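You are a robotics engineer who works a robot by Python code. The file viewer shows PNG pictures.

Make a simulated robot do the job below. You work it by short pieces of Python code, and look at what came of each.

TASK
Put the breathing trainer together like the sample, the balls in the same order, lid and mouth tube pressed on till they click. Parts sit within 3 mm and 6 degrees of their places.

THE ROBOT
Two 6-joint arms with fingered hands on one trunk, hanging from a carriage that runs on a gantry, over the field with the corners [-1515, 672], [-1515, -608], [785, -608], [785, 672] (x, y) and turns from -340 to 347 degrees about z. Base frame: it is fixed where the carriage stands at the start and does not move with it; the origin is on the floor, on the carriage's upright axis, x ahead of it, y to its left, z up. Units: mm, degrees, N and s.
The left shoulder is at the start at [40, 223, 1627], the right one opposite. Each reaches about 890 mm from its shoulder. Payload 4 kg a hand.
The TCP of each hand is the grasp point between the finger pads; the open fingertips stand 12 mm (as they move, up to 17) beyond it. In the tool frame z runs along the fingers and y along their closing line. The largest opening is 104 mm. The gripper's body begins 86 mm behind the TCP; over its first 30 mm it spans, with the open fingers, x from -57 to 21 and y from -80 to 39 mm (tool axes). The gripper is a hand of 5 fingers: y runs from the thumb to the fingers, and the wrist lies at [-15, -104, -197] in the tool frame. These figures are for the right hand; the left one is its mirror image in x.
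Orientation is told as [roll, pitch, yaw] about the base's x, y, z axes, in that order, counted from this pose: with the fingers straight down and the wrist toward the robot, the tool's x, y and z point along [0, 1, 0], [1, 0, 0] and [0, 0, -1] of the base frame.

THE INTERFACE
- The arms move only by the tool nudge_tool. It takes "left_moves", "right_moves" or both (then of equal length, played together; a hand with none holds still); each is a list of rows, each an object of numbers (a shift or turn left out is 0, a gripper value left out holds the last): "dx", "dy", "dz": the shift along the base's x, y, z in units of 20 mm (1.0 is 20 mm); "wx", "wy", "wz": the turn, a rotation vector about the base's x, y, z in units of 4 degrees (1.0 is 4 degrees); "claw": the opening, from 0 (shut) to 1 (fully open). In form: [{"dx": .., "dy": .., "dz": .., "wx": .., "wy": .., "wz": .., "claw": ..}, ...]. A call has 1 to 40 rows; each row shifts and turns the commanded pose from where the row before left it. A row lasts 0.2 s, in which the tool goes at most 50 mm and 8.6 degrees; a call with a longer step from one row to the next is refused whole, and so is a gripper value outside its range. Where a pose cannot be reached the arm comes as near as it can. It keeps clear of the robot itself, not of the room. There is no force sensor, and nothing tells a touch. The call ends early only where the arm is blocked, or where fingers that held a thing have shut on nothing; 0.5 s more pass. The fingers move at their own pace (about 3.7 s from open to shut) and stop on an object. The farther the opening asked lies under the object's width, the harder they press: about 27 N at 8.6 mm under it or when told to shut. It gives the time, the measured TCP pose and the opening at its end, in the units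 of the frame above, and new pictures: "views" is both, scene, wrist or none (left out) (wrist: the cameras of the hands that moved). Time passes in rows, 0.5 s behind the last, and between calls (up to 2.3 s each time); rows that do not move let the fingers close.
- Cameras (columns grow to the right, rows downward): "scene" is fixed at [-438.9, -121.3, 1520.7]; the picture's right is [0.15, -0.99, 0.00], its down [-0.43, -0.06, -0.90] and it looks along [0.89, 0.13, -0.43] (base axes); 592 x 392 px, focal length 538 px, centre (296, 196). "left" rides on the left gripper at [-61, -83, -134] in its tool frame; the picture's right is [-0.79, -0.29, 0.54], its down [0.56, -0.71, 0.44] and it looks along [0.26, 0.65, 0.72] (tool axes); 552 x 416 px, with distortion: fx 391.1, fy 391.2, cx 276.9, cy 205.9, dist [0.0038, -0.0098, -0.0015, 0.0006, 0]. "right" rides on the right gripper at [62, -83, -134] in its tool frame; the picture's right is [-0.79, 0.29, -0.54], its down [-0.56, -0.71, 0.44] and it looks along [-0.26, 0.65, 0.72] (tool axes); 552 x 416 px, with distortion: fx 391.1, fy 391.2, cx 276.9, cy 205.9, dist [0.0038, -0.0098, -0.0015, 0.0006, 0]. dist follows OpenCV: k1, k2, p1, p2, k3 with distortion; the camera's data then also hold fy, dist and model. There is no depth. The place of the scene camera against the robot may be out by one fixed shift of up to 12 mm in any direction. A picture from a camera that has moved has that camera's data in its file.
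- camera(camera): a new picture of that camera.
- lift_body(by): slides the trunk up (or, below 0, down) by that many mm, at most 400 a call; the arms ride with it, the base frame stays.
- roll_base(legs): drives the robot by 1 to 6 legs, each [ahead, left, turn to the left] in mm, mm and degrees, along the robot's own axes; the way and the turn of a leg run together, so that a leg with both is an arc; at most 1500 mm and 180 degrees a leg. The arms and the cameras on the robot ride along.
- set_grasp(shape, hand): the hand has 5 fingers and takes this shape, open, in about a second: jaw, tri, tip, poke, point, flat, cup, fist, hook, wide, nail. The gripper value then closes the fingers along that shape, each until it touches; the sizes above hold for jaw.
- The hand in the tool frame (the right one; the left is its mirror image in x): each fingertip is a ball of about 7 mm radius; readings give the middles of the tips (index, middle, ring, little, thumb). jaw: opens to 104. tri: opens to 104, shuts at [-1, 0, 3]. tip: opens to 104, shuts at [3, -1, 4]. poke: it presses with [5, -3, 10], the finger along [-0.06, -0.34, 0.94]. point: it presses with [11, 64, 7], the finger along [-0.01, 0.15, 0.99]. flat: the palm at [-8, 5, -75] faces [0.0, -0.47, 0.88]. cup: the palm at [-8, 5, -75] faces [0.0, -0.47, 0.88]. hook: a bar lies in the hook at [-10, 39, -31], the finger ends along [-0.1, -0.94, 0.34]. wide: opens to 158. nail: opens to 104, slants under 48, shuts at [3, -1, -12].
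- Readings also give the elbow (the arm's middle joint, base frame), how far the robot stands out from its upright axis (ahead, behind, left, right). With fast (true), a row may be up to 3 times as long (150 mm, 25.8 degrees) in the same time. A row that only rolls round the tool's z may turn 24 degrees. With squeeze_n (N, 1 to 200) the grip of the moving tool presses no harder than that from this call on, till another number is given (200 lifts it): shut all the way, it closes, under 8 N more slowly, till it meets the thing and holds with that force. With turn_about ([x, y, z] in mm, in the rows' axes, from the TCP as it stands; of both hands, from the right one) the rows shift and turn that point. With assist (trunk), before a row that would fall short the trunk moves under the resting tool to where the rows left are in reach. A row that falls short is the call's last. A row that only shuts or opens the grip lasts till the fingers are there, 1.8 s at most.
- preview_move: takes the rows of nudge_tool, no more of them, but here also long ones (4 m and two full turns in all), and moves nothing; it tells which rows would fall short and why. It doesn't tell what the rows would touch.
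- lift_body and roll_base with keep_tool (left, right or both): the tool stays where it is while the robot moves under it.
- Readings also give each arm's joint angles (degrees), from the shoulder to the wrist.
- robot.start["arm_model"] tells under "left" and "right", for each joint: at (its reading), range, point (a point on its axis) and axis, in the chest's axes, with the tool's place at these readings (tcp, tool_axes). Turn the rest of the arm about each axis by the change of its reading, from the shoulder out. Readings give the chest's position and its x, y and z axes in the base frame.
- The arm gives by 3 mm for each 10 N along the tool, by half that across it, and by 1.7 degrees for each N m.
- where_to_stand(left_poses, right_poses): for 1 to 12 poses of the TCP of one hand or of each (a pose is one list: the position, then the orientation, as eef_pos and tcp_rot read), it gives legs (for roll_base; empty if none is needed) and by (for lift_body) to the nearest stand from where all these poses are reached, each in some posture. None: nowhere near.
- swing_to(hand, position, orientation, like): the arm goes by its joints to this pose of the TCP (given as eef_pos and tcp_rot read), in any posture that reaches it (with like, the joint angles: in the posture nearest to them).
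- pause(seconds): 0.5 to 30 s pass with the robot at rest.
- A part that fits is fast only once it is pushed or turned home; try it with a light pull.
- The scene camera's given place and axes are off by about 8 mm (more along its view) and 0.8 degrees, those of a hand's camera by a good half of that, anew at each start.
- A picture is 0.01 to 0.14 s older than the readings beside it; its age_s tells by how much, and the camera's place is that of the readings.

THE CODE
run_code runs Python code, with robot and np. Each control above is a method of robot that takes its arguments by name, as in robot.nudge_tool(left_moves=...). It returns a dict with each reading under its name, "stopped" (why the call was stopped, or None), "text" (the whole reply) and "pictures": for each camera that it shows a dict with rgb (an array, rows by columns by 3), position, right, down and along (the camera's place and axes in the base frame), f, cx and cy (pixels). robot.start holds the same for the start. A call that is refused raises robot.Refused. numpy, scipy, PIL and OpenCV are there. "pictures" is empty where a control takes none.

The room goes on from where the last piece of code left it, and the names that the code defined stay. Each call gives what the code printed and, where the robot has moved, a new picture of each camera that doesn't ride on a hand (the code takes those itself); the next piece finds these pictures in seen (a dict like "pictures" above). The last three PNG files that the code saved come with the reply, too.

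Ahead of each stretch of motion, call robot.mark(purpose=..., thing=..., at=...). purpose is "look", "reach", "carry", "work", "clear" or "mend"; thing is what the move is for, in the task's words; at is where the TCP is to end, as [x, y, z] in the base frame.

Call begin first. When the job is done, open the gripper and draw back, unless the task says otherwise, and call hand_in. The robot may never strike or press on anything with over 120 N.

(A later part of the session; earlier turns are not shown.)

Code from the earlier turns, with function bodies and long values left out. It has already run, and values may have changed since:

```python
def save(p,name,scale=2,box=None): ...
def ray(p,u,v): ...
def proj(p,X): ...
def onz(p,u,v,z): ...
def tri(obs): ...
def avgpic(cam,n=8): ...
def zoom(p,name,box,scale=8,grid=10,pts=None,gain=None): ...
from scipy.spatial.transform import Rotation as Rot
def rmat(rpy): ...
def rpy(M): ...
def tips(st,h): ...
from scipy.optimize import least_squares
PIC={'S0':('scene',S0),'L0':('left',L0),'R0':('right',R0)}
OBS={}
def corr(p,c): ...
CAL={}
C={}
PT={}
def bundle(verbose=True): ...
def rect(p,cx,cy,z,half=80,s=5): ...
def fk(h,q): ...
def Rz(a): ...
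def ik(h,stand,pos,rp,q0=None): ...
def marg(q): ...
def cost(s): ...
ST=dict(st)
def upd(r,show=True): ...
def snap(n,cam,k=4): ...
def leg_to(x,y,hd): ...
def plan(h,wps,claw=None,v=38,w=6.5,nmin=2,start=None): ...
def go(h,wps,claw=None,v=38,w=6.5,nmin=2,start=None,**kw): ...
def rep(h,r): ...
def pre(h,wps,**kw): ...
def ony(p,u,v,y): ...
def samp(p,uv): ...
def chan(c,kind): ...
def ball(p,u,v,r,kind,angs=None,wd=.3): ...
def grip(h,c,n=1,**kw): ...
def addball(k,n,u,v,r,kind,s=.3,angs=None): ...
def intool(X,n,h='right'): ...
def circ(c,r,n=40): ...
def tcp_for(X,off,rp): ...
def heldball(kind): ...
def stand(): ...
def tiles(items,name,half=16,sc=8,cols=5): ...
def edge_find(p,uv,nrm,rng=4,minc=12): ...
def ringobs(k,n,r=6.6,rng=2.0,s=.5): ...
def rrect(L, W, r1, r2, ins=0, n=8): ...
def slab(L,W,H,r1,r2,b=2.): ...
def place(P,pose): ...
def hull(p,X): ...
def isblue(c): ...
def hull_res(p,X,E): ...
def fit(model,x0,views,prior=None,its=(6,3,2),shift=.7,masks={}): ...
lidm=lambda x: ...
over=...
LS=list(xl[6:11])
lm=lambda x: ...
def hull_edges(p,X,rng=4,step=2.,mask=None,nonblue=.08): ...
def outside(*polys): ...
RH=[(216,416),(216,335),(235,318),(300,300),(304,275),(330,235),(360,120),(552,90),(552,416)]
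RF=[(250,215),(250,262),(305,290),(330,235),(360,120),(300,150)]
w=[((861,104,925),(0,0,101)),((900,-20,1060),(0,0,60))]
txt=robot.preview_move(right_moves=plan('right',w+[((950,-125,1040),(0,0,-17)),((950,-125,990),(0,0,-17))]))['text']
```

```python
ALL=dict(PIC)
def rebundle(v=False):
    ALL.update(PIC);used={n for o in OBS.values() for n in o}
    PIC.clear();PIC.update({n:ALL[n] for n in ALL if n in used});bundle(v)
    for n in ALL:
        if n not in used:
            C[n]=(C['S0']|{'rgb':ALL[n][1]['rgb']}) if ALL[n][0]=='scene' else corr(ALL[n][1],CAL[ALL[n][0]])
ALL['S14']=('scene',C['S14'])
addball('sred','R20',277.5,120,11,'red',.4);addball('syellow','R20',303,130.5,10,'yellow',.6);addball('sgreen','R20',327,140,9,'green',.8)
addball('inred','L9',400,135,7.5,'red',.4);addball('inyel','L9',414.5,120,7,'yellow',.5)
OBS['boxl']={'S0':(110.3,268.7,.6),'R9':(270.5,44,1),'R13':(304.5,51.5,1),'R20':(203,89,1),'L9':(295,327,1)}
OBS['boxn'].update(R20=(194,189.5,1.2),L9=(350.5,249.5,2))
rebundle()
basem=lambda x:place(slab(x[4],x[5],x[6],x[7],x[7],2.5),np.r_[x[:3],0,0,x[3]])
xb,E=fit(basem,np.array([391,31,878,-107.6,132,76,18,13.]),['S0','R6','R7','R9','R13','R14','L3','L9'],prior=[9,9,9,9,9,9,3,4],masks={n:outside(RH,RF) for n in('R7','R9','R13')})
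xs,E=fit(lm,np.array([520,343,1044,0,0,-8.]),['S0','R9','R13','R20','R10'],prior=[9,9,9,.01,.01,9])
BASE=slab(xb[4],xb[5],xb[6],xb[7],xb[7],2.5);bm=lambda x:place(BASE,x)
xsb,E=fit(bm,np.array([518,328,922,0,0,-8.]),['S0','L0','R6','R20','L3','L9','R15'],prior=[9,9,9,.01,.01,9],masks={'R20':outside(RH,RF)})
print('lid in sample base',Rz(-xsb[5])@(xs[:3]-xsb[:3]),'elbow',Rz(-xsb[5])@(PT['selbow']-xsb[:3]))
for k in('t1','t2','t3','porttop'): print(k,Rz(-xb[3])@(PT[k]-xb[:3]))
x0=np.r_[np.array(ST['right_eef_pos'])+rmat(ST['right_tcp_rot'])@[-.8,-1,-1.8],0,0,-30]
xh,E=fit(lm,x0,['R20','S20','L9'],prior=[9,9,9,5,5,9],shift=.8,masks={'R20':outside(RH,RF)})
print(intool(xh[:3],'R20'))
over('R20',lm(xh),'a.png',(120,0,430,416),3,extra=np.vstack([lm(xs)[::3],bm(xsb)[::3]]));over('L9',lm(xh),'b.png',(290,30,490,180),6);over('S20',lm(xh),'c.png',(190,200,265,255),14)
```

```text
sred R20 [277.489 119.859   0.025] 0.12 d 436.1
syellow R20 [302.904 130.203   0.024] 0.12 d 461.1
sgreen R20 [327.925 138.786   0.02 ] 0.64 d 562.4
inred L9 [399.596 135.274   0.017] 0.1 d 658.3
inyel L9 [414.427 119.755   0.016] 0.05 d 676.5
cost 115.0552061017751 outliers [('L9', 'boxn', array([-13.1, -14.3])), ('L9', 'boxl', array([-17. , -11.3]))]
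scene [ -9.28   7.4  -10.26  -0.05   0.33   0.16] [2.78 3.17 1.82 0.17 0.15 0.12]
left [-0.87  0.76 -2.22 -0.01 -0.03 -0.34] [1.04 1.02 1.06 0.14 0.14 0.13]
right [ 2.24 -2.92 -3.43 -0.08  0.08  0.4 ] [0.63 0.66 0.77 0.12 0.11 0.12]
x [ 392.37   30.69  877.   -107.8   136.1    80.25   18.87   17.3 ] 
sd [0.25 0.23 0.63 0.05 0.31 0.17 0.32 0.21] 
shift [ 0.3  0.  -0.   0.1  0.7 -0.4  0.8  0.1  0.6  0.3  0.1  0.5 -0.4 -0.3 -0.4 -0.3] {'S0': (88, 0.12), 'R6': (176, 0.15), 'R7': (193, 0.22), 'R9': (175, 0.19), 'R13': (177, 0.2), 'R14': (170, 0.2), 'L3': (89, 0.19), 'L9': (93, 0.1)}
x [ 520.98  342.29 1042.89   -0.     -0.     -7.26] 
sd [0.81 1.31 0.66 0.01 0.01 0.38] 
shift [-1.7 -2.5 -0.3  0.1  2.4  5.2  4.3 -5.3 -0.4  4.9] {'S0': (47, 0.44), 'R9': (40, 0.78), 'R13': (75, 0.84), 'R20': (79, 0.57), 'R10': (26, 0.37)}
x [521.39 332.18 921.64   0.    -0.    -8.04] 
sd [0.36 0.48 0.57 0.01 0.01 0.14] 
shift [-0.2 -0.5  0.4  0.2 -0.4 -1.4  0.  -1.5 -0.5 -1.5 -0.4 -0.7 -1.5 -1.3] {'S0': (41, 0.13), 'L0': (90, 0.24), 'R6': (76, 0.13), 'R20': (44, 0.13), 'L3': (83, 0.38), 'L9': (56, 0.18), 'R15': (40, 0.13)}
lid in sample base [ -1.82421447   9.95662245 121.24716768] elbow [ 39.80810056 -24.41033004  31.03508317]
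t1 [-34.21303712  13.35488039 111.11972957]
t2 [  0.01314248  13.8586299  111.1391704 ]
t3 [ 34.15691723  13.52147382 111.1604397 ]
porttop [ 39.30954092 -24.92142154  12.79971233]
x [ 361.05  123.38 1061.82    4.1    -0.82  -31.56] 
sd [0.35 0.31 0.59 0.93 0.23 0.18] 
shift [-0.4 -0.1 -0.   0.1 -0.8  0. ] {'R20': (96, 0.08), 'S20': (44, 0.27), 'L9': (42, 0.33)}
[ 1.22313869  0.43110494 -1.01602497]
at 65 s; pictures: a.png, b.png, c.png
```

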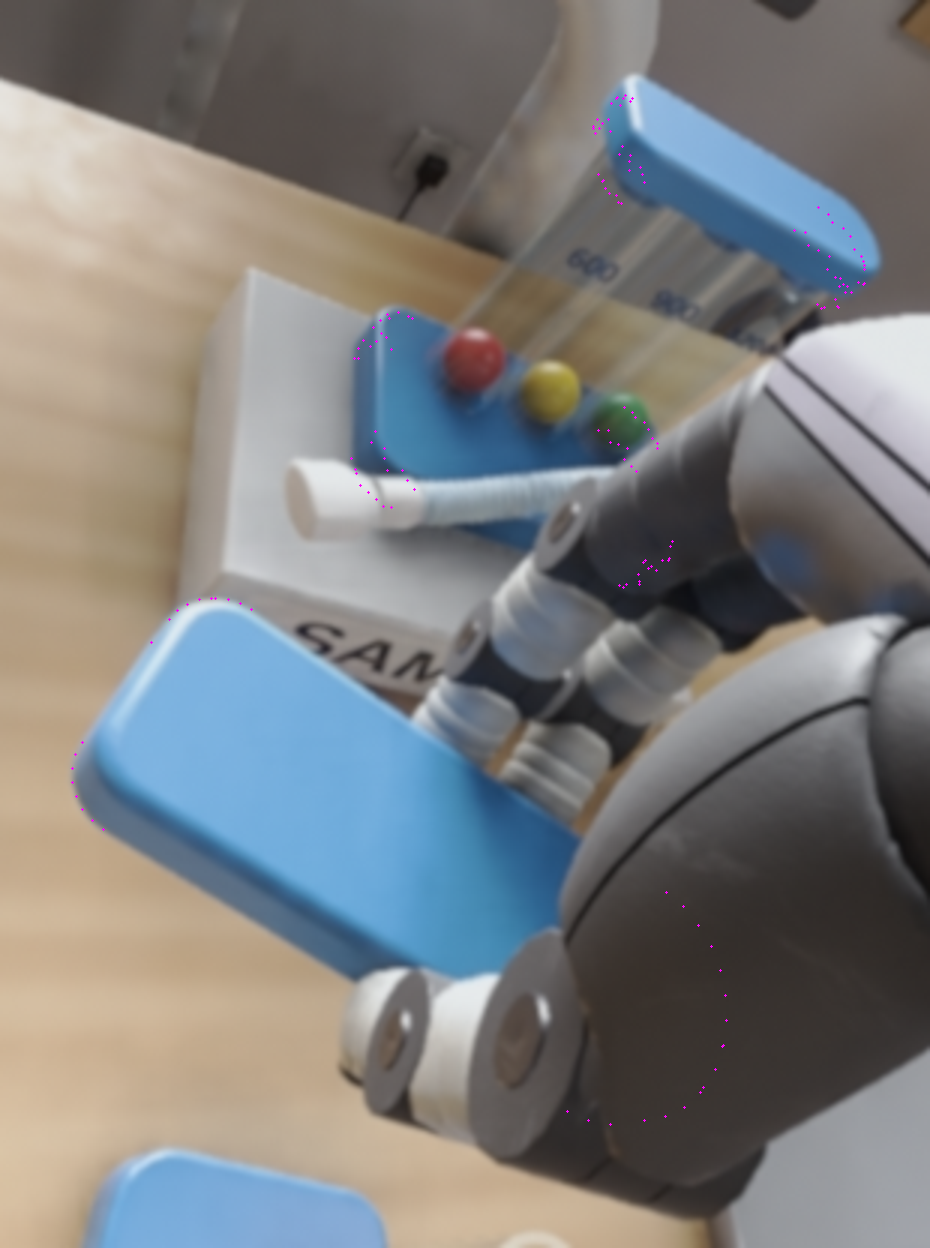

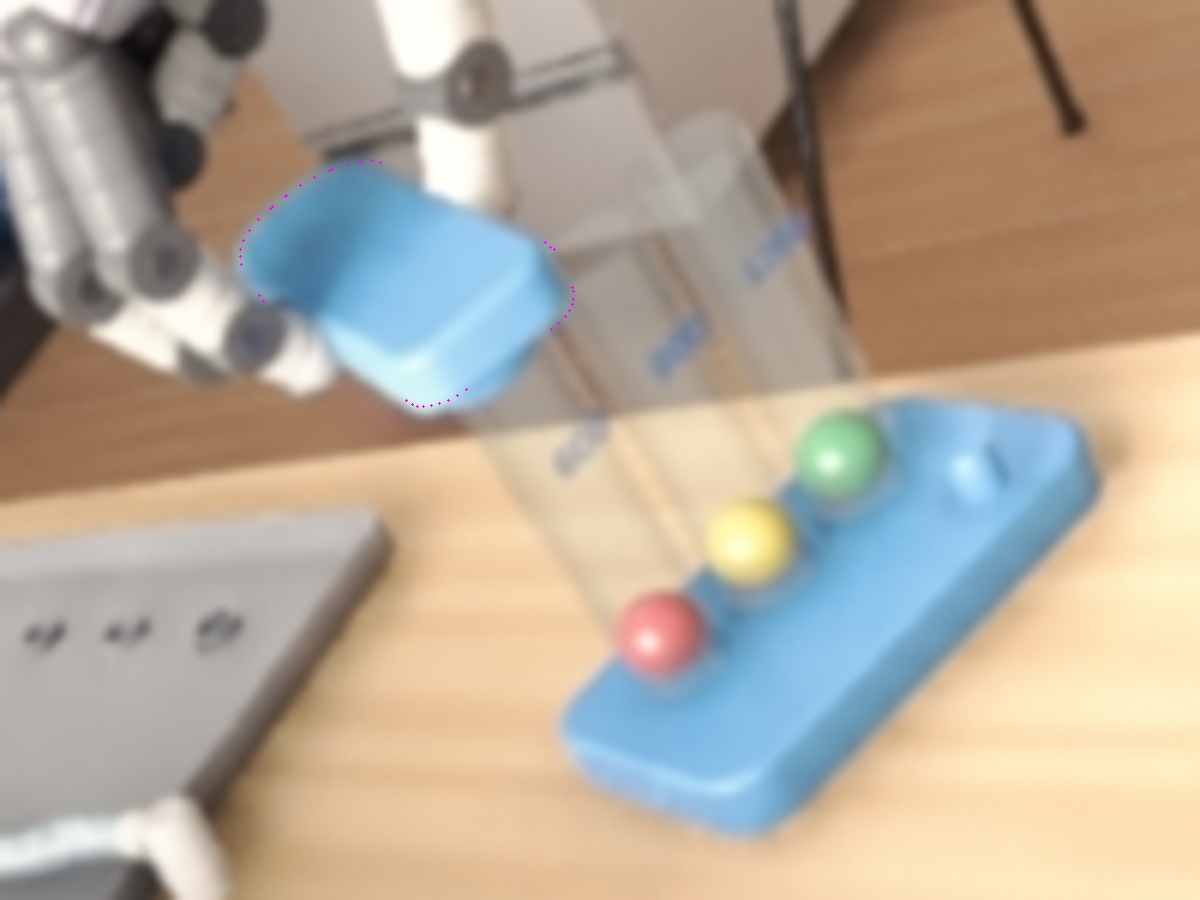

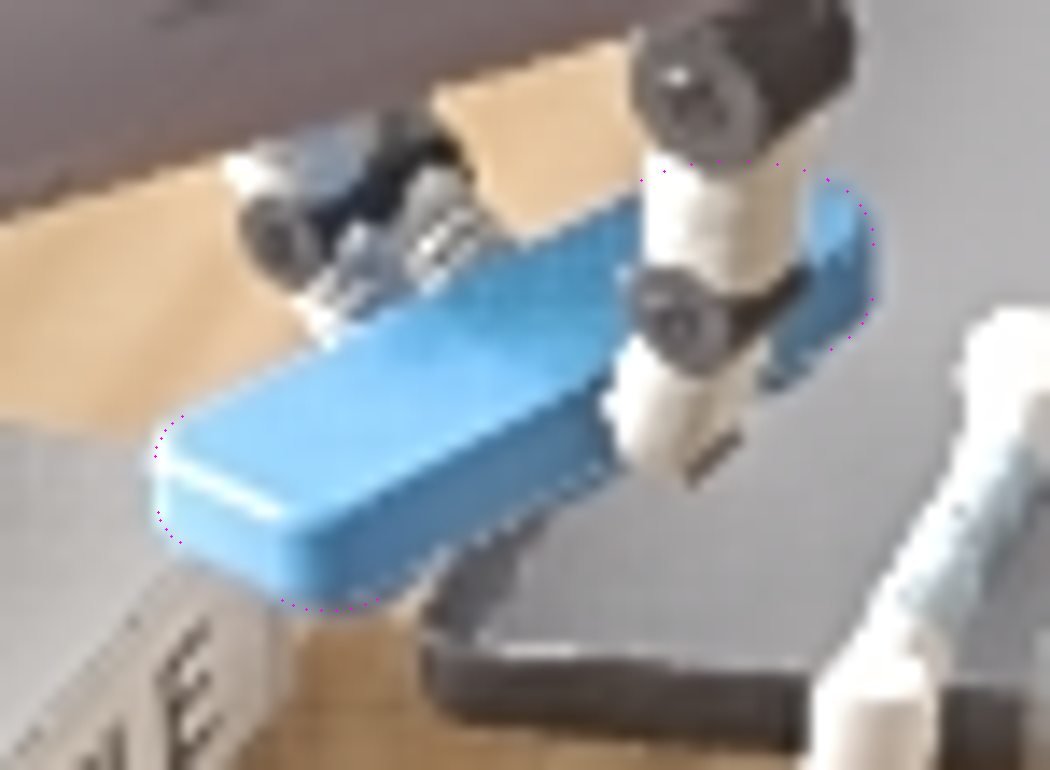

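```python
OBS['boxl'].pop('L9');OBS['boxn'].pop('L9');rebundle()
def parts(X): return X if isinstance(X,list) else [X]
def u_res(p,Xs,E): return np.min([hull_res(p,X,E) for X in parts(Xs)],0) if len(E) else np.zeros(0)
def u_samples(p,Xs,step=2.):
    Qs=[];Ns=[]
    for X in parts(Xs):
        uv,h=hull(p,X);V=uv[h.vertices];V2=np.roll(V,-1,0);ln=np.linalg.norm(V2-V,axis=1);s=np.r_[0,np.cumsum(ln)]
        t=np.arange(0,s[-1],step);i=np.searchsorted(s,t,'right')-1;d=(V2-V)[i]/ln[i,None];Qs.append(V[i]+d*(t-s[i])[:,None]);Ns.append(np.c_[d[:,1],-d[:,0]])
    Q=np.vstack(Qs);N=np.vstack(Ns);k=u_res(p,Xs,Q+N*1.)>.8
    return Q[k],N[k]
def bluetest(ci,co): return (isblue(ci)>.1)&(isblue(co)<.08)
def fit(model,x0,views,prior=None,its=(6,3,2),shift=.7,masks={},test=bluetest,quiet=False):
    x=np.r_[x0,np.zeros(2*len(views))].astype(float);k=len(x0)
    def cam(n,x):
        i=views.index(n);q=dict(C[n]);q['cx']+=x[k+2*i];q['cy']+=x[k+2*i+1];return q
    for rng in its:
        E={}
        for n in views:
            p=cam(n,x);Q,N=u_samples(p,model(x[:k]),1. if n[0]=='S' else 2.);e,ok=edge_find(p,Q,N,rng if n[0]!='S' else max(1.5,rng/2))
            ok&=test(samp(p,e-2*N),samp(p,e+2*N))
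            if n in masks: ok&=masks[n](e)
            E[n]=e[ok]
        def res(x):
            X=model(x[:k]);r=[u_res(cam(n,x),X,E[n])/.6 for n in views]+[x[k:]/shift]
            if prior is not None: r.append((x[:k]-x0)/np.array(prior))
            return np.concatenate(r)
        s=least_squares(res,x,loss='soft_l1',x_scale=1.,max_nfev=40);x=s.x
    sd=np.sqrt(np.diag(np.linalg.pinv(s.jac.T@s.jac)))
    if not quiet: print('x',x[:k].round(2),'\n  sd',sd[:k].round(2),'shift',x[k:].round(1),{n:(len(E[n]),round(float(np.median(np.abs(u_res(cam(n,x),model(x[:k]),E[n])))),2) if len(E[n]) else 0) for n in views})
    return x[:k],E
def over(n,X,name,box=(0,0,552,416),sc=2,gain=None,step=2.5):
    zoom(C[n],name,box,sc,grid=0,pts=u_samples(C[n],X,step)[0],gain=gain)
def plug(cx,r,h,H): return np.vstack([circ([cx,0,-H+1],r,20),circ([cx,0,-H-h+2],r,20),circ([cx,0,-H-h],r-2,20)])
def lidfull(x,H=12,r=11.5,h=7): return [place(slab(LS[0],LS[1],H,LS[3],LS[4]),x[:6])]+[place(plug(c,r,h,H),x[:6]) for c in(-34,0,34)]
xs,E=fit(lambda x:lidfull(x,*x[6:9]),np.array([521,344,1048,0,0,-8.,12,11.5,7]),['S0','R9','R13','R20','R10','R14'],prior=[9,9,9,.01,.01,9,2,2,2],masks={'R14':outside(RH)})
print('lid in sample base',Rz(-xsb[5])@(xs[:3]-xsb[:3]))
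lm=lambda x:lidfull(x,*xs[6:9])
xh,E=fit(lm,xh,['R20','S20','L9'],prior=[9,9,9,9,5,9],shift=.8,masks={'R20':outside(RH,RF)})
print(intool(xh[:3],'R20'))
over('R20',lm(xh)+lm(xs),'a.png',(120,0,430,416),3);over('L9',lm(xh),'b.png',(310,40,410,120),10);over('R10',lm(xs),'c.png',(460,20,552,160),6)
```

```text
cost 39.61399923207763 outliers []
scene [-9.27  8.38 -9.14 -0.    0.33  0.21] [2.76 3.15 1.8  0.17 0.15 0.12]
left [-1.14  0.93 -1.83 -0.06  0.03 -0.51] [1.02 1.02 1.04 0.14 0.14 0.13]
right [ 2.32 -2.79 -3.61 -0.04  0.09  0.42] [0.63 0.66 0.76 0.12 0.11 0.11]
x [ 522.18  345.34 1048.67    0.     -0.     -7.76   13.45   11.94    7.58] 
  sd [0.35 0.53 0.28 0.01 0.01 0.19 0.12 0.1  0.09] shift [-0.  -0.3 -0.3  0.5 -0.1  0.4  0.3  0.1  0.7 -0.4  0.4  0.1] {'S0': (90, 0.16), 'R9': (79, 0.14), 'R13': (73, 0.11), 'R20': (120, 0.16), 'R10': (66, 0.24), 'R14': (36, 0.15)}
lid in sample base [ -1.06031008  13.14663149 127.03190708]
x [ 361.72  123.99 1061.45    0.45   -0.28  -31.73] 
  sd [0.35 0.32 0.62 0.9  0.2  0.25] shift [-0.4  0.1  0.1 -0.3 -1.2  0.4] {'R20': (59, 0.13), 'S20': (93, 0.18), 'L9': (45, 0.22)}
[ 0.94492261  1.29070592 -0.64640748]
at 65 s; pictures: a.png, b.png, c.png
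```

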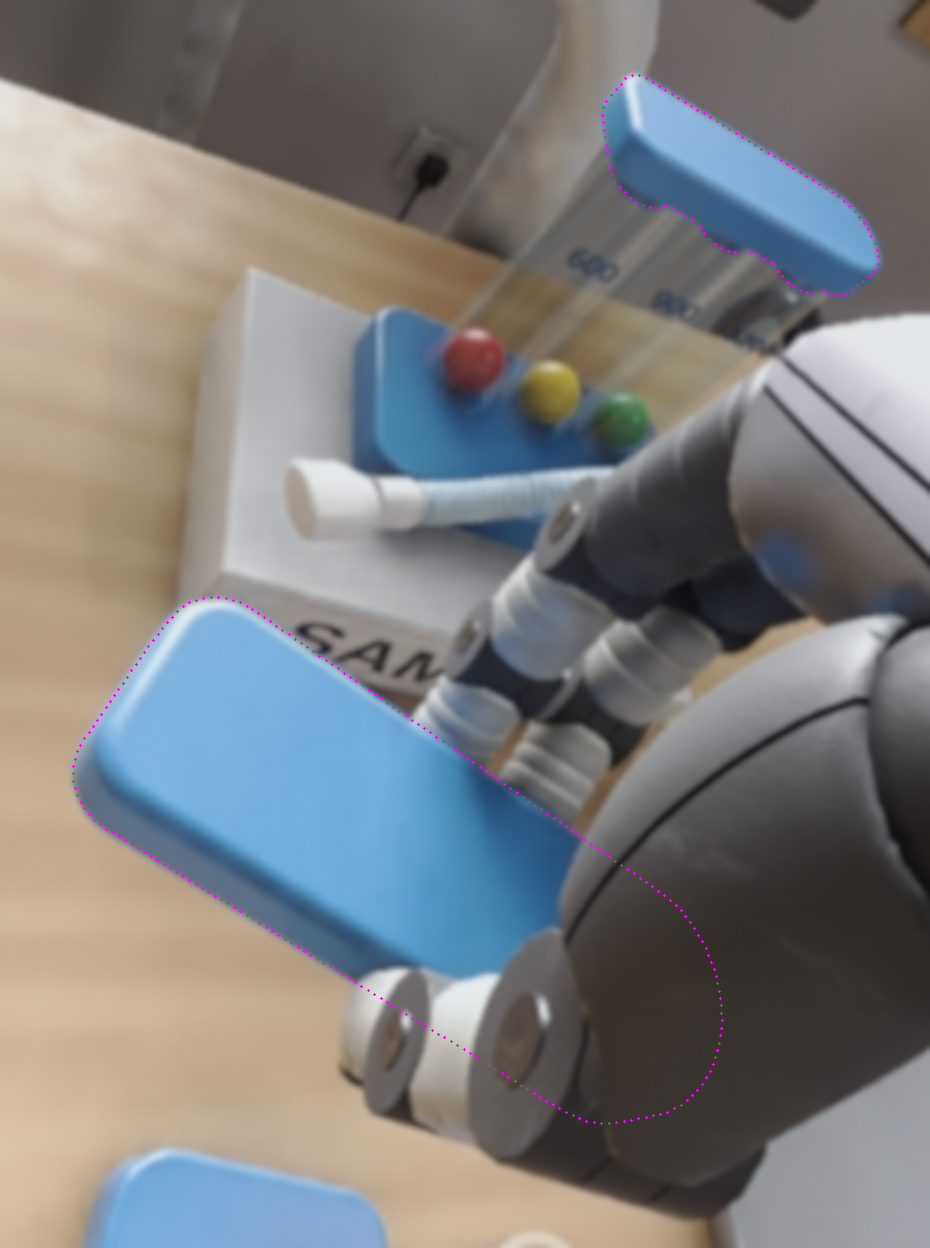

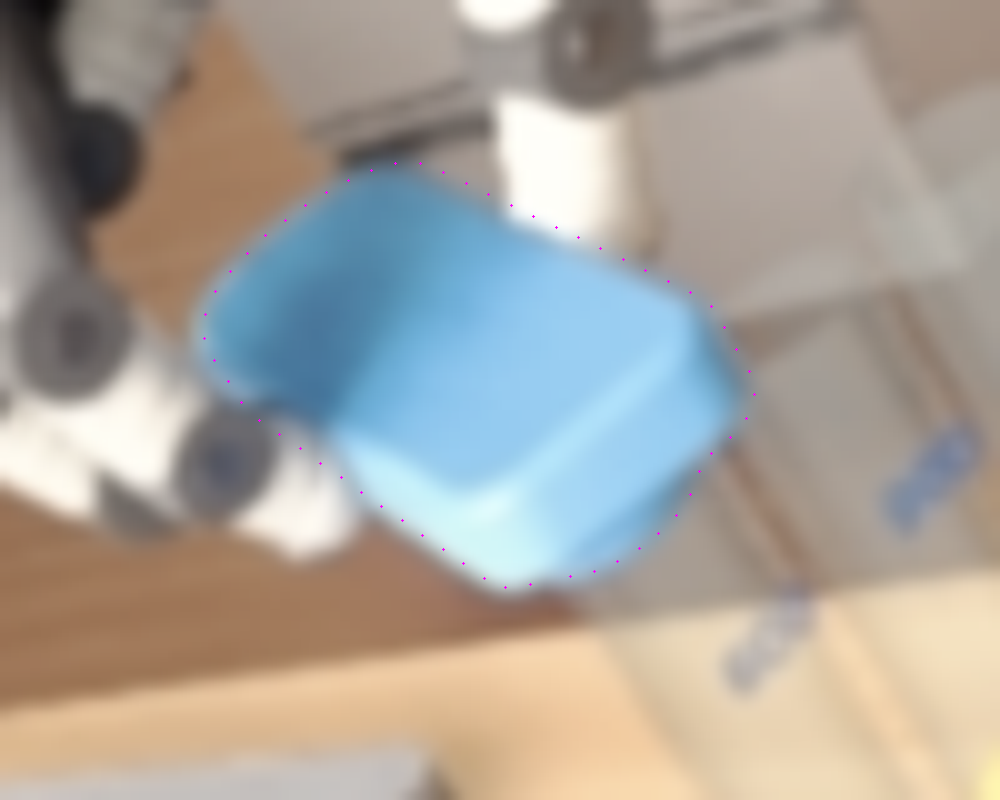

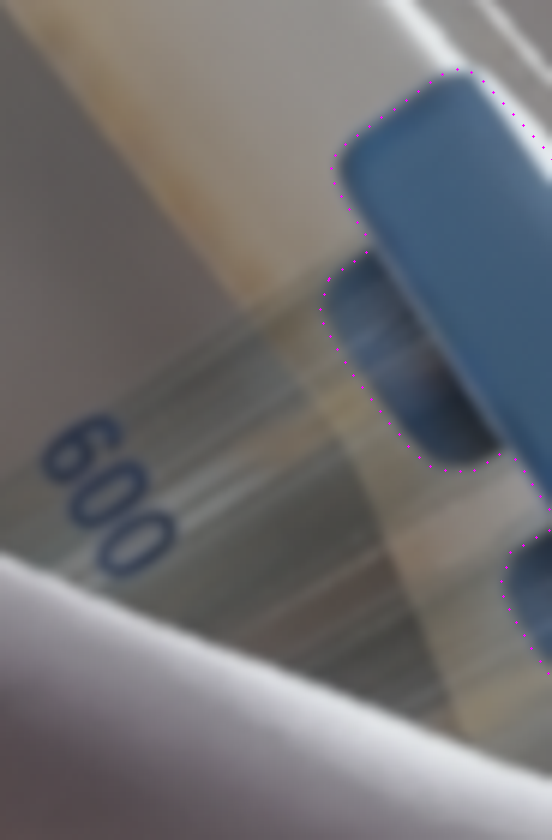

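```python
def Eul(e): return Rot.from_euler('xyz',e,degrees=True).as_matrix()
def tool_for(h,cur,want):
    D=Eul(want[3:6])@Eul(cur[3:6]).T
    return np.array(want[:3])+D@(np.array(ST[h+'_eef_pos'])-cur[:3]),rpy(D@rmat(ST[h+'_tcp_rot']))
x_,E=fit(lambda x:[place(slab(x[7],x[8],13.45,LS[3],LS[4]),x[:6])]+[place(plug(c+x[6],11.9,7.5,13.45),x[:6]) for c in(-34,0,34)],np.r_[xs[:6],0,106,36],['S0','R9','R13','R20','R10','R14'],prior=[9,9,9,.01,.01,9,2,2,2],masks={'R14':outside(RH)},its=(3,2))
tc=np.mean([PT[k] for k in('t1','t2','t3')],0);print(tc)
T,rp=tool_for('right',xh,np.r_[tc[:2],1024,0,0,-107.8]);print(T,rp)
w=[(T+[-4,10,20],rp+[0,0,6]),(T,rp)]
txt=robot.preview_move(right_moves=plan('right',w+[(T-[0,0,35],None)]))['text'];print(txt)
if txt.startswith('every'):
    go('right',w)
    snap('R21','right',8);snap('L10','left',8);snap('S21','scene',8)
    save(C['R21'],'r.png');zoom(C['L10'],'l.png',(310,0,490,180),6,grid=0);zoom(C['S21'],'a.png',(230,195,340,335),8,grid=0)
```

```text
x [ 522.4   345.48 1048.65    0.     -0.     -7.64   -0.26  105.77   36.31] 
  sd [0.41 0.63 0.31 0.01 0.01 0.2  0.12 0.28 0.27] shift [-0.  -0.2 -0.4  0.5 -0.1  0.4  0.2  0.2  0.6 -0.6  0.2  0. ] {'S0': (89, 0.11), 'R9': (81, 0.1), 'R13': (71, 0.1), 'R20': (120, 0.19), 'R10': (65, 0.21), 'R14': (36, 0.16)}
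[405.42145974  26.53281721 988.26111629]
[ 403.9190987    25.98219463 1023.35473322] [  0.3950604    0.33867073 -15.86905617]
every row is in reach
right fingertips at the last pose, as now bent (base frame): [[428.0, 26.0, 984.0], [423.0, 10.0, 985.0], [393.0, 1.0, 1054.0], [387.0, -14.0, 1058.0], [383.0, 32.0, 985.0]]
t 69.1 stop None right [406.1, 27.4, 1023.2] [0.3, 0.3, -15.6] w 28.0 [-11.2, -2.4, 0.0, 108.8, -33.7, -78.3, 60.2] chest [-105.2, 14.2, 1519.8]
at 69 s; pictures: scene, r.png, l.png, a.png
```

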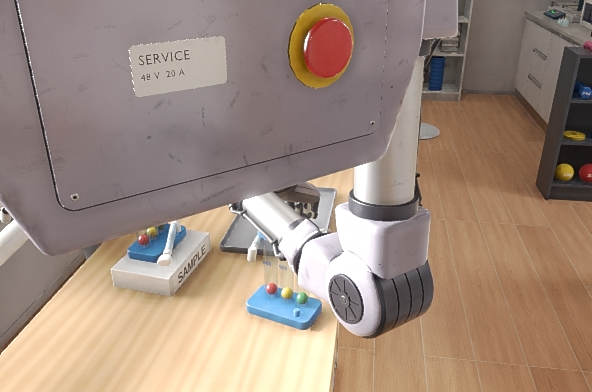

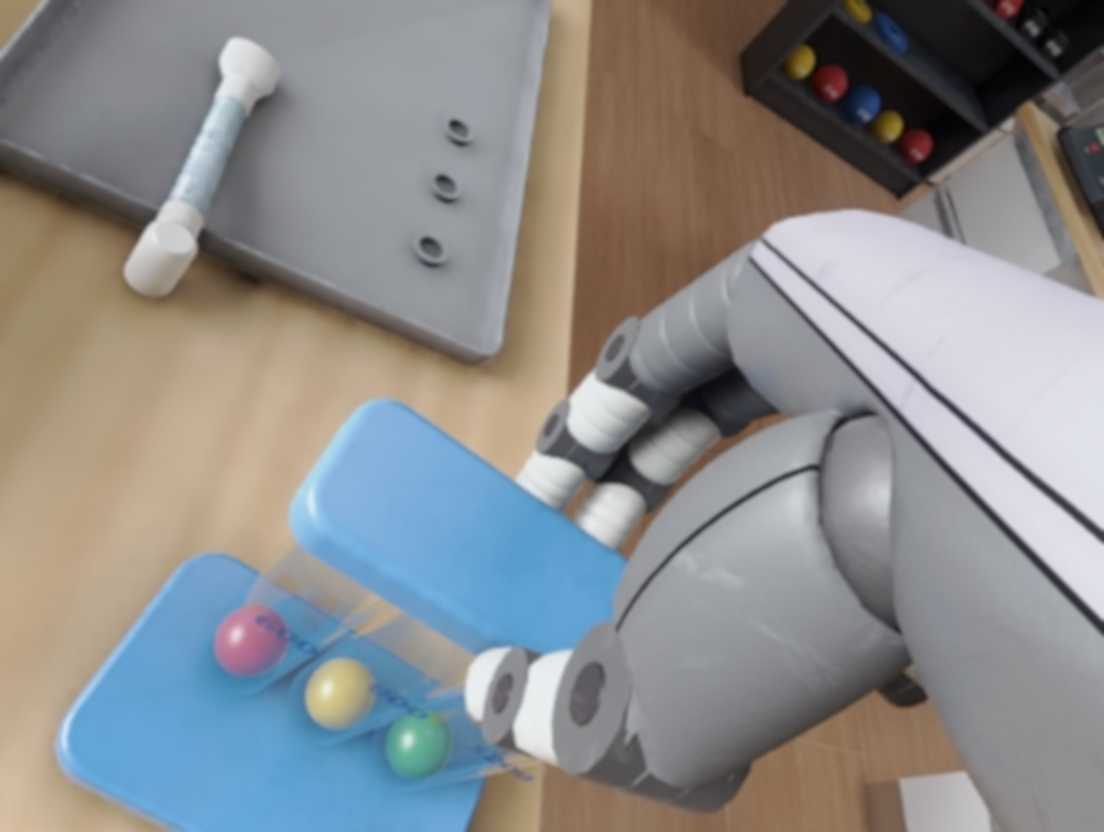

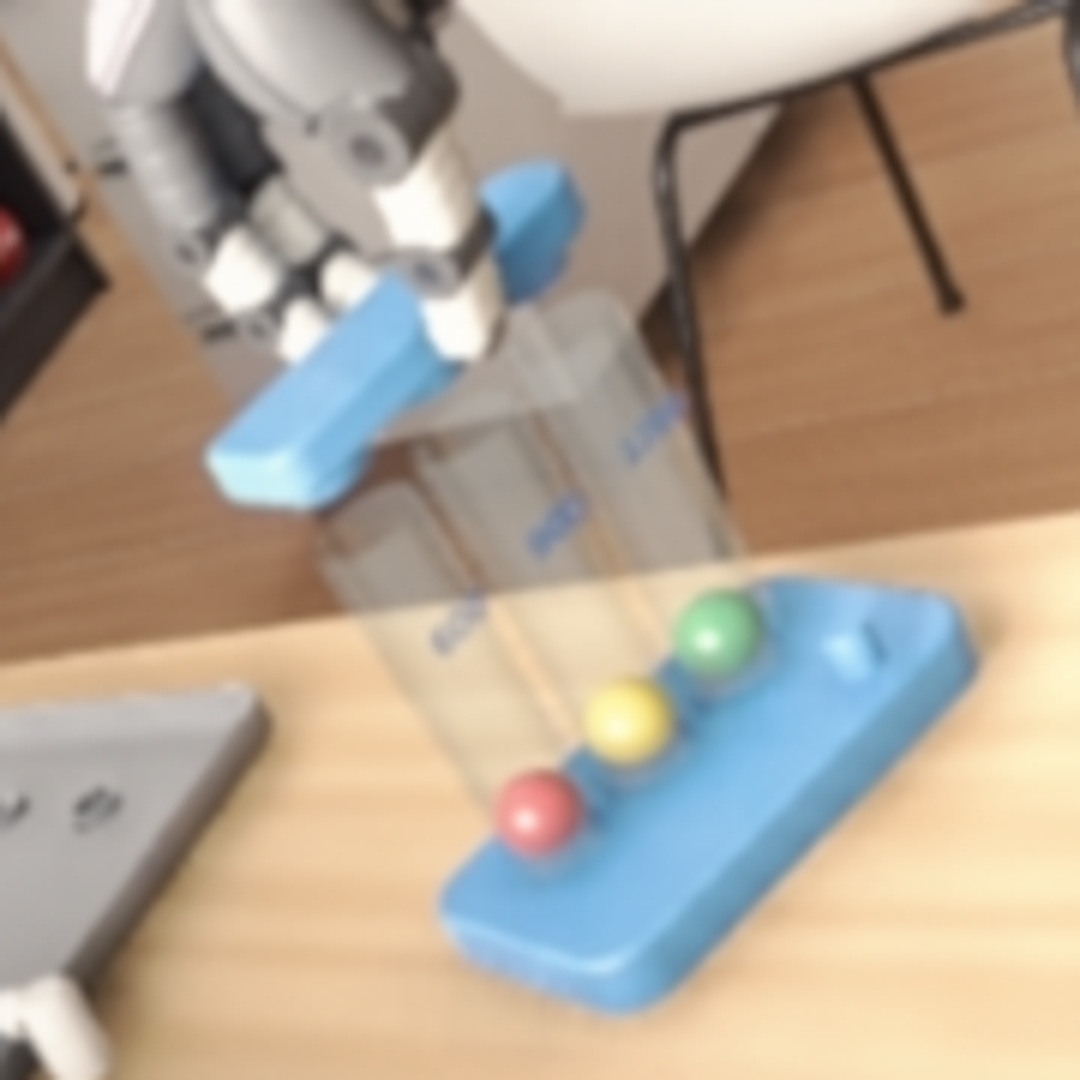

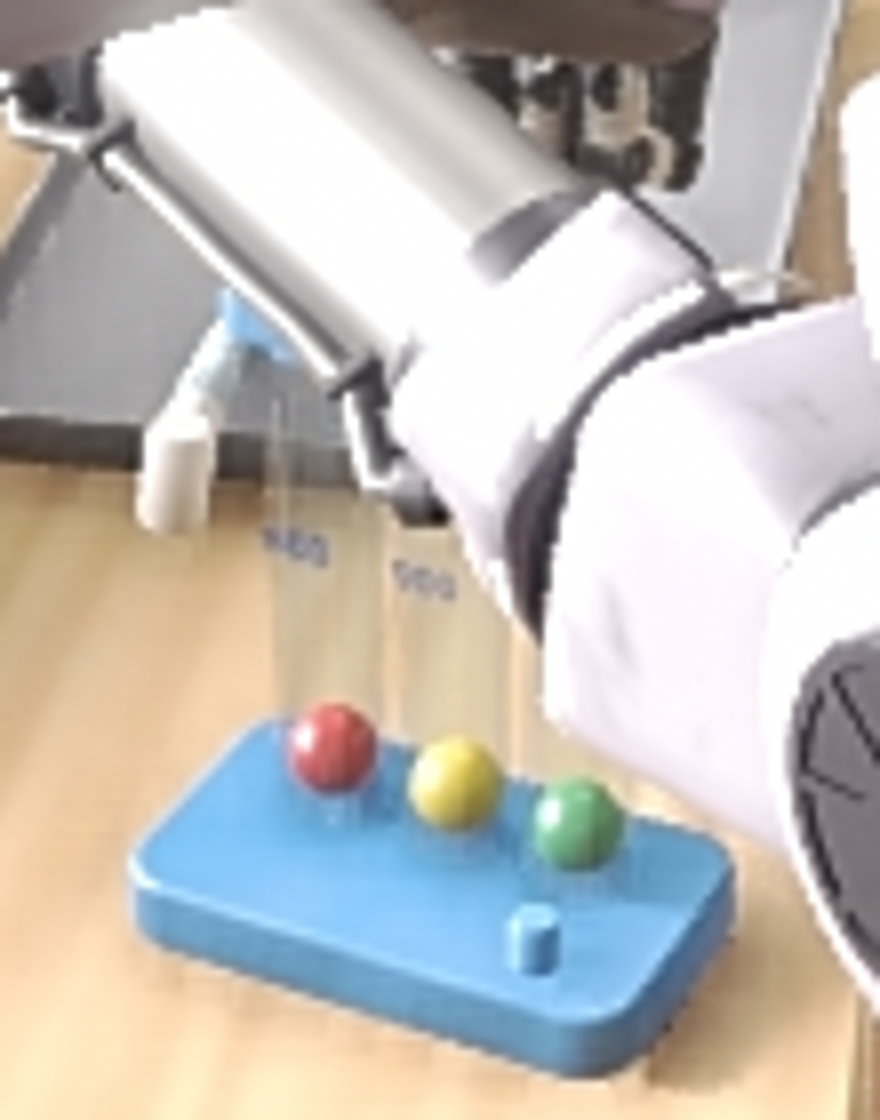

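```python
XB=np.r_[xb[:3],0,0,xb[3]]
XB,E=fit(bm,XB,['S0','R6','R7','R9','R13','R14','L3','L9'],prior=[9,9,9,.01,.01,9],masks={n:outside(RH,RF) for n in('R7','R9','R13')},its=(3,2))
TL=Rz(-XB[5])@(tc-XB[:3]);print(TL)
def register(n,mask=None):
    x,E=fit(bm,XB,[n],prior=[2,2,1,.01,.01,.15],shift=.01,masks={n:mask} if mask else {},its=(4,2),quiet=True)
    D=Rz(XB[5]-x[5]);q=dict(C[n]);q['position']=XB[:3]+D@(q['position']-x[:3])
    for k in('right','down','along'): q[k]=D@q[k]
    C[n]=q;print('reg',n,(x-XB).round(2),len(E[n]))
LIDM=[(140,260),(185,193),(320,280),(240,335)]
register('R21',outside(RH,RF,LIDM));register('L10')
xh0=np.r_[np.array(ST['right_eef_pos'])+rmat(ST['right_tcp_rot'])@[.9,1.3,-.6],0,0,-107.6]
xh,E=fit(lm,xh0,['R21','L10'],prior=[9,9,9,2,2,9],shift=.15,masks={'R21':outside(RH,RF)})
print('in tool',intool(xh[:3],'R21'),'offset to tubes',xh[:3]-tc)
def tubes(XB): return [place(np.vstack([circ([c,TL[1],1.5],14.3,24),circ([c,TL[1],TL[2]+1],14.3,24)]),XB) for c in(-34,0,34)]
def over2(n,groups,name,box,sc,step=2.5,gain=None): zoom(C[n],name,box,sc,grid=0,gain=gain,pts=np.vstack([u_samples(C[n],g,step)[0] for g in groups]))
over2('R21',[lm(xh),bm(XB)]+tubes(XB),'a.png',(20,180,340,416),4,5);over2('L10',[lm(xh),bm(XB)]+tubes(XB),'b.png',(330,10,490,180),7,3)
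```

```text
x [ 392.36   30.89  877.14    0.01    0.   -107.78] 
  sd [0.22 0.2  0.24 0.01 0.01 0.05] shift [ 0.3 -0.   0.3 -0.1  0.7 -0.3  0.8  0.2  0.6  0.2 -0.   0.6 -0.3 -0.5 -0.1 -0.2] {'S0': (172, 0.11), 'R6': (170, 0.14), 'R7': (184, 0.2), 'R9': (175, 0.15), 'R13': (175, 0.19), 'R14': (167, 0.2), 'L3': (79, 0.12), 'L9': (90, 0.1)}
[  0.1641668   13.77042125 111.12413573]
reg R21 [ 0.16 -1.7   0.48 -0.    0.   -0.11] 110
reg L10 [ 0.3  -0.18  0.24 -0.   -0.    0.01] 91
x [ 405.58   27.65 1023.65   -1.09    1.11 -106.77] 
  sd [0.15 0.12 0.35 0.73 0.32 0.26] shift [ 0.   0.  -0.4 -0. ] {'R21': (101, 0.09), 'L10': (56, 0.17)}
in tool [ 0.10146943 -0.5647516  -0.44996331] offset to tubes [ 0.16352516  1.1138803  35.39232298]
at 69 s; pictures: a.png, b.png
```

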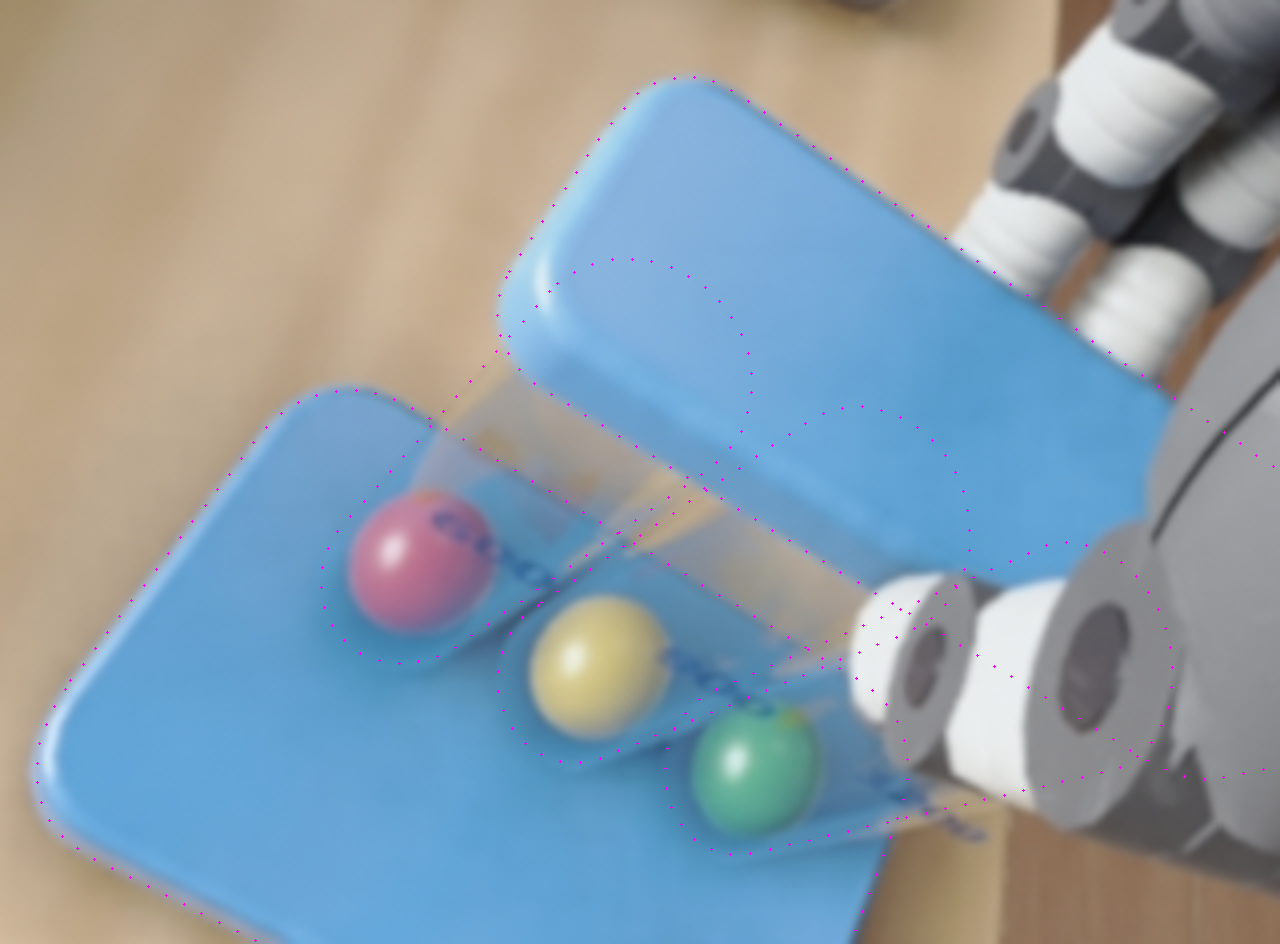

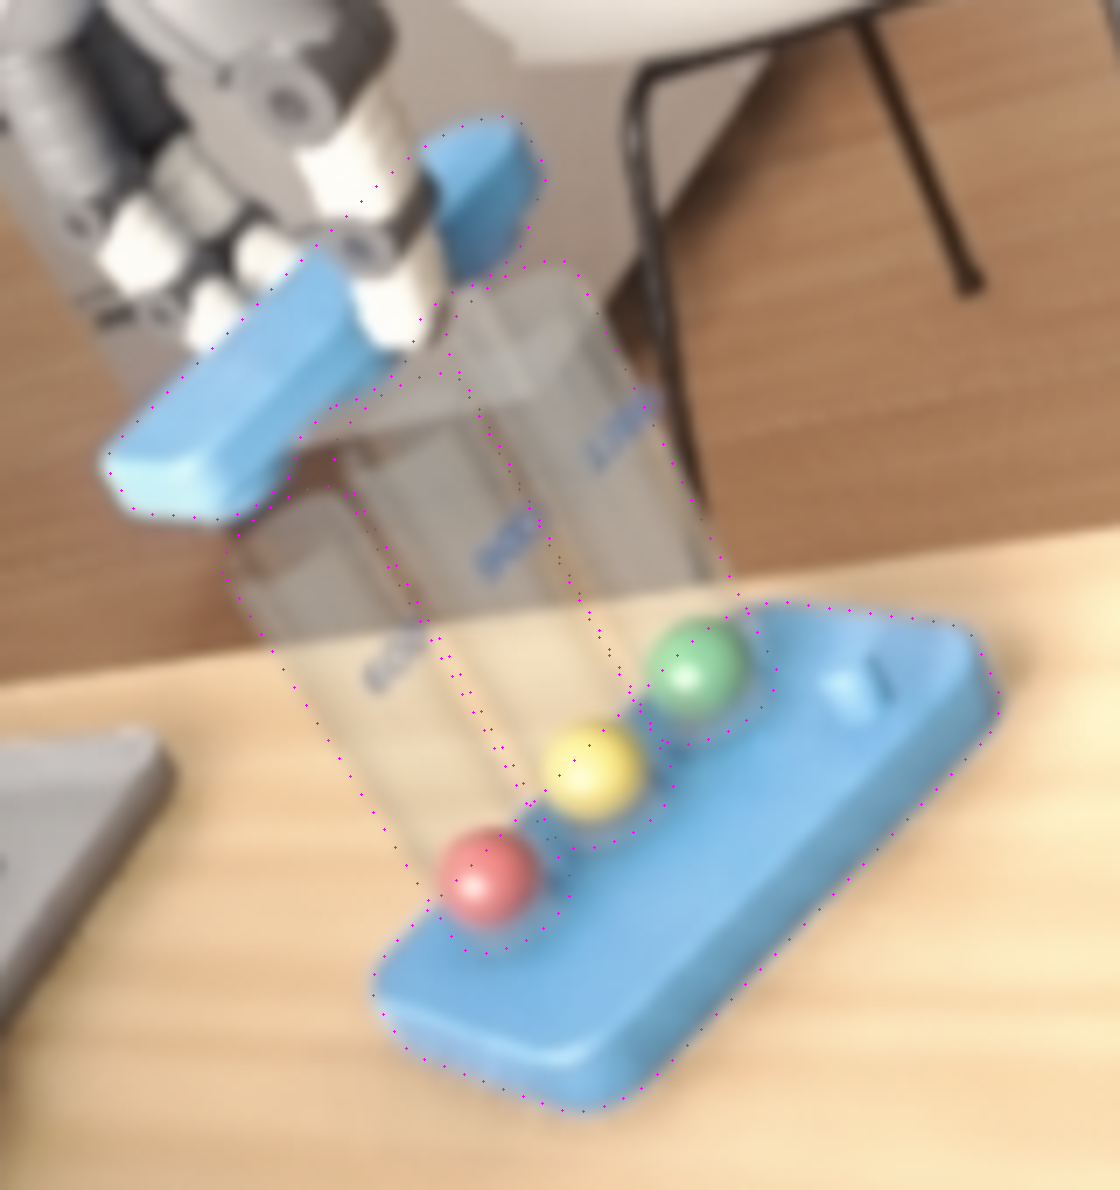

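```python
cur=xh*[1,1,1,.5,.6,1]-[0,0,0,0,0,.2]
T,rp=tool_for('right',cur,np.r_[tc[:2],1012.5,0,0,-107.8]);print(T,rp)
go('right',[(T,rp)],v=6)
K=[22]
def lidlook(x0):
    i=K[0];K[0]+=1;r,l=f'R{i}',f'L{i}'
    snap(r,'right',6);snap(l,'left',6)
    register(r,outside(RH,RF,LIDM));register(l)
    x,E=fit(lm,x0,[r,l],prior=[9,9,9,2,2,9],shift=.15,masks={r:outside(RH,RF)})
    print('in tool',intool(x[:3],r),'plug offset to tubes',place(np.array([[0,0,-21.]]),x)[0]-tc)
    over2(r,[lm(x),bm(XB)]+tubes(XB),'a.png',(20,180,340,416),3,5);over2(l,[lm(x),bm(XB)]+tubes(XB),'b.png',(330,10,490,180),6,3)
    return x
xh=lidlook(np.r_[tc[:2],1012.5,0,0,-107.8])
```

```text
[ 405.93532305   26.27236116 1012.05299381] [ -0.38097903  -0.230182   -16.43186766]
t 70.6 stop None right [405.1, 24.8, 1010.7] [-0.3, -0.3, -16.7] w 28.0 [-11.2, -2.7, 0.0, 106.3, -35.4, -76.8, 62.2] chest [-105.3, 14.3, 1519.8]
reg R22 [ 0.7  -2.8  -0.75 -0.    0.   -0.1 ] 109
reg L22 [ 0.21  0.03  0.35 -0.   -0.   -0.  ] 91
x [ 405.81   26.55 1012.8     0.17    0.68 -107.63] 
  sd [0.18 0.14 0.46 0.78 0.33 0.26] shift [ 0.  -0.  -0.   0.3] {'R22': (99, 0.1), 'L22': (57, 0.2)}
in tool [ 1.86525526  0.18480802 -2.11291142] plug offset to tubes [0.51883889 0.23212697 3.54449912]
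at 71 s; pictures: scene, a.png, b.png
```

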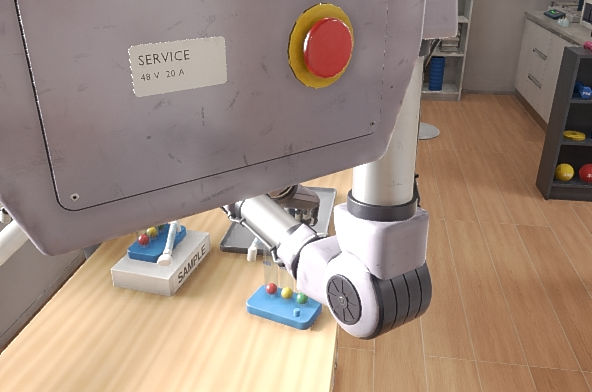

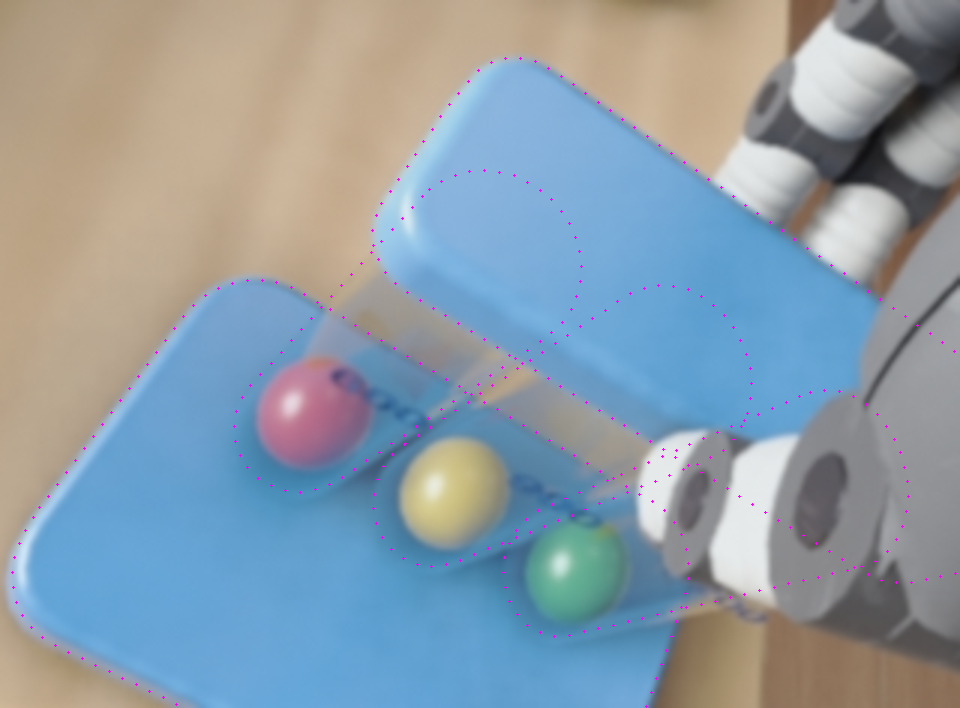

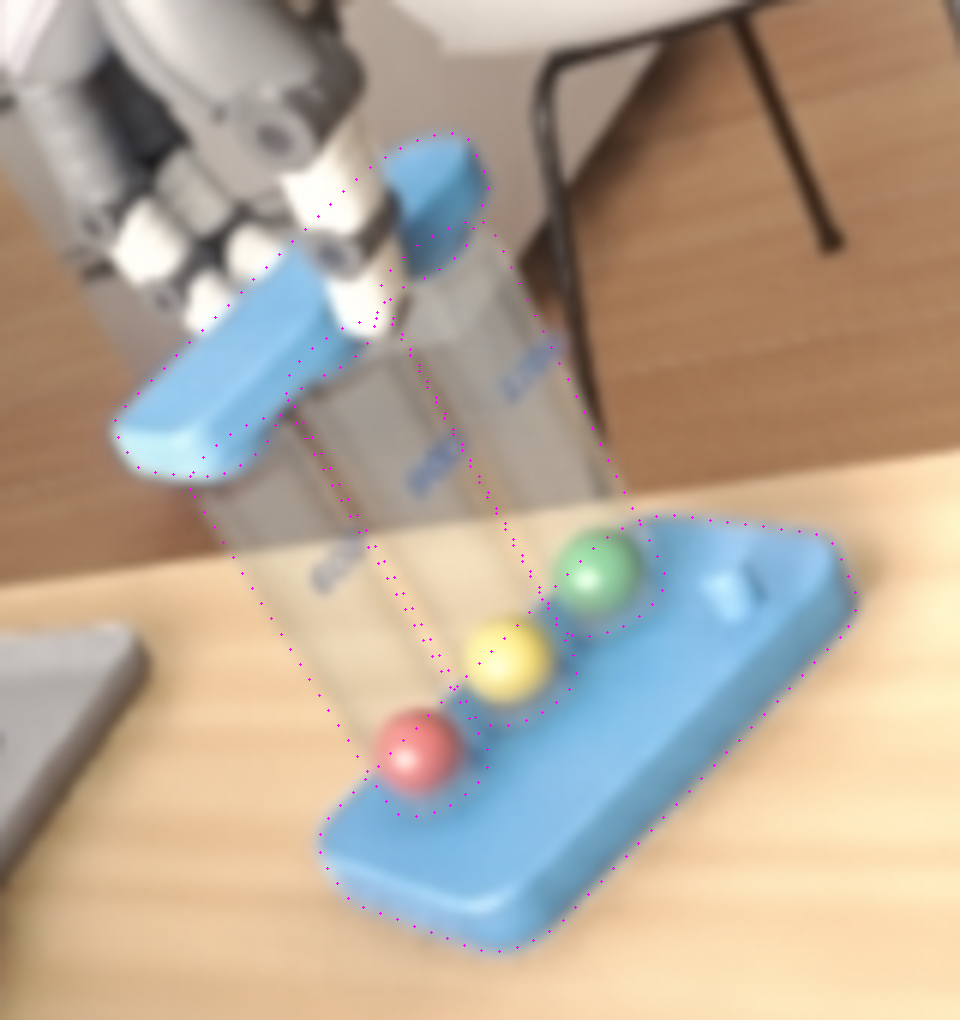

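```python
def rel(h,d,n,rot=(0,0,0),hold=0,**kw):
    row=dict(zip(('dx','dy','dz','wx','wy','wz'),map(float,np.r_[np.array(d)/20/n,np.array(rot)/4/n])))
    r=upd(robot.nudge_tool(**{h+'_moves':[row]*n+[{'dx':0}]*hold},**kw),False);rep(h,r);print(ST[h+'_fingertips']);return r
robot.mark(purpose='work',thing='lid',at=[405,25,1002])
rel('right',(-.4,-.1,-10),5)
xh=lidlook(np.r_[tc[:2],1006,0,0,-107.8])
```

```text
t 71.9 stop None right [405.6, 23.9, 1003.0] [-0.3, -0.4, -16.7] w 28.0 [-11.4, -2.7, 0.0, 104.6, -35.6, -75.2, 63.4] chest [-105.3, 14.3, 1519.9]
[[7.1, 22.2, 4.2], [-10.4, 20.8, 5.1], [-26.4, -4.8, -65.8], [-43.2, -7.9, -69.9], [1.1, -23.3, 2.5]]
reg R23 [ 1.98 -1.72 -3.73 -0.    0.   -0.03] 120
reg L23 [ 0.5   0.19  0.11 -0.   -0.    0.02] 91
x [ 403.02   27.36 1007.69   -1.      0.16 -107.52] 
  sd [0.22 0.16 0.61 0.95 0.37 0.27] shift [ 0.1  0.  -0.   2.8] {'R23': (97, 0.1), 'L23': (54, 0.34)}
in tool [ 2.55214088 -3.43599818 -4.72506538] plug offset to tubes [-2.73472979  0.99849754 -1.57030929]
at 72 s; pictures: scene, a.png, b.png
```

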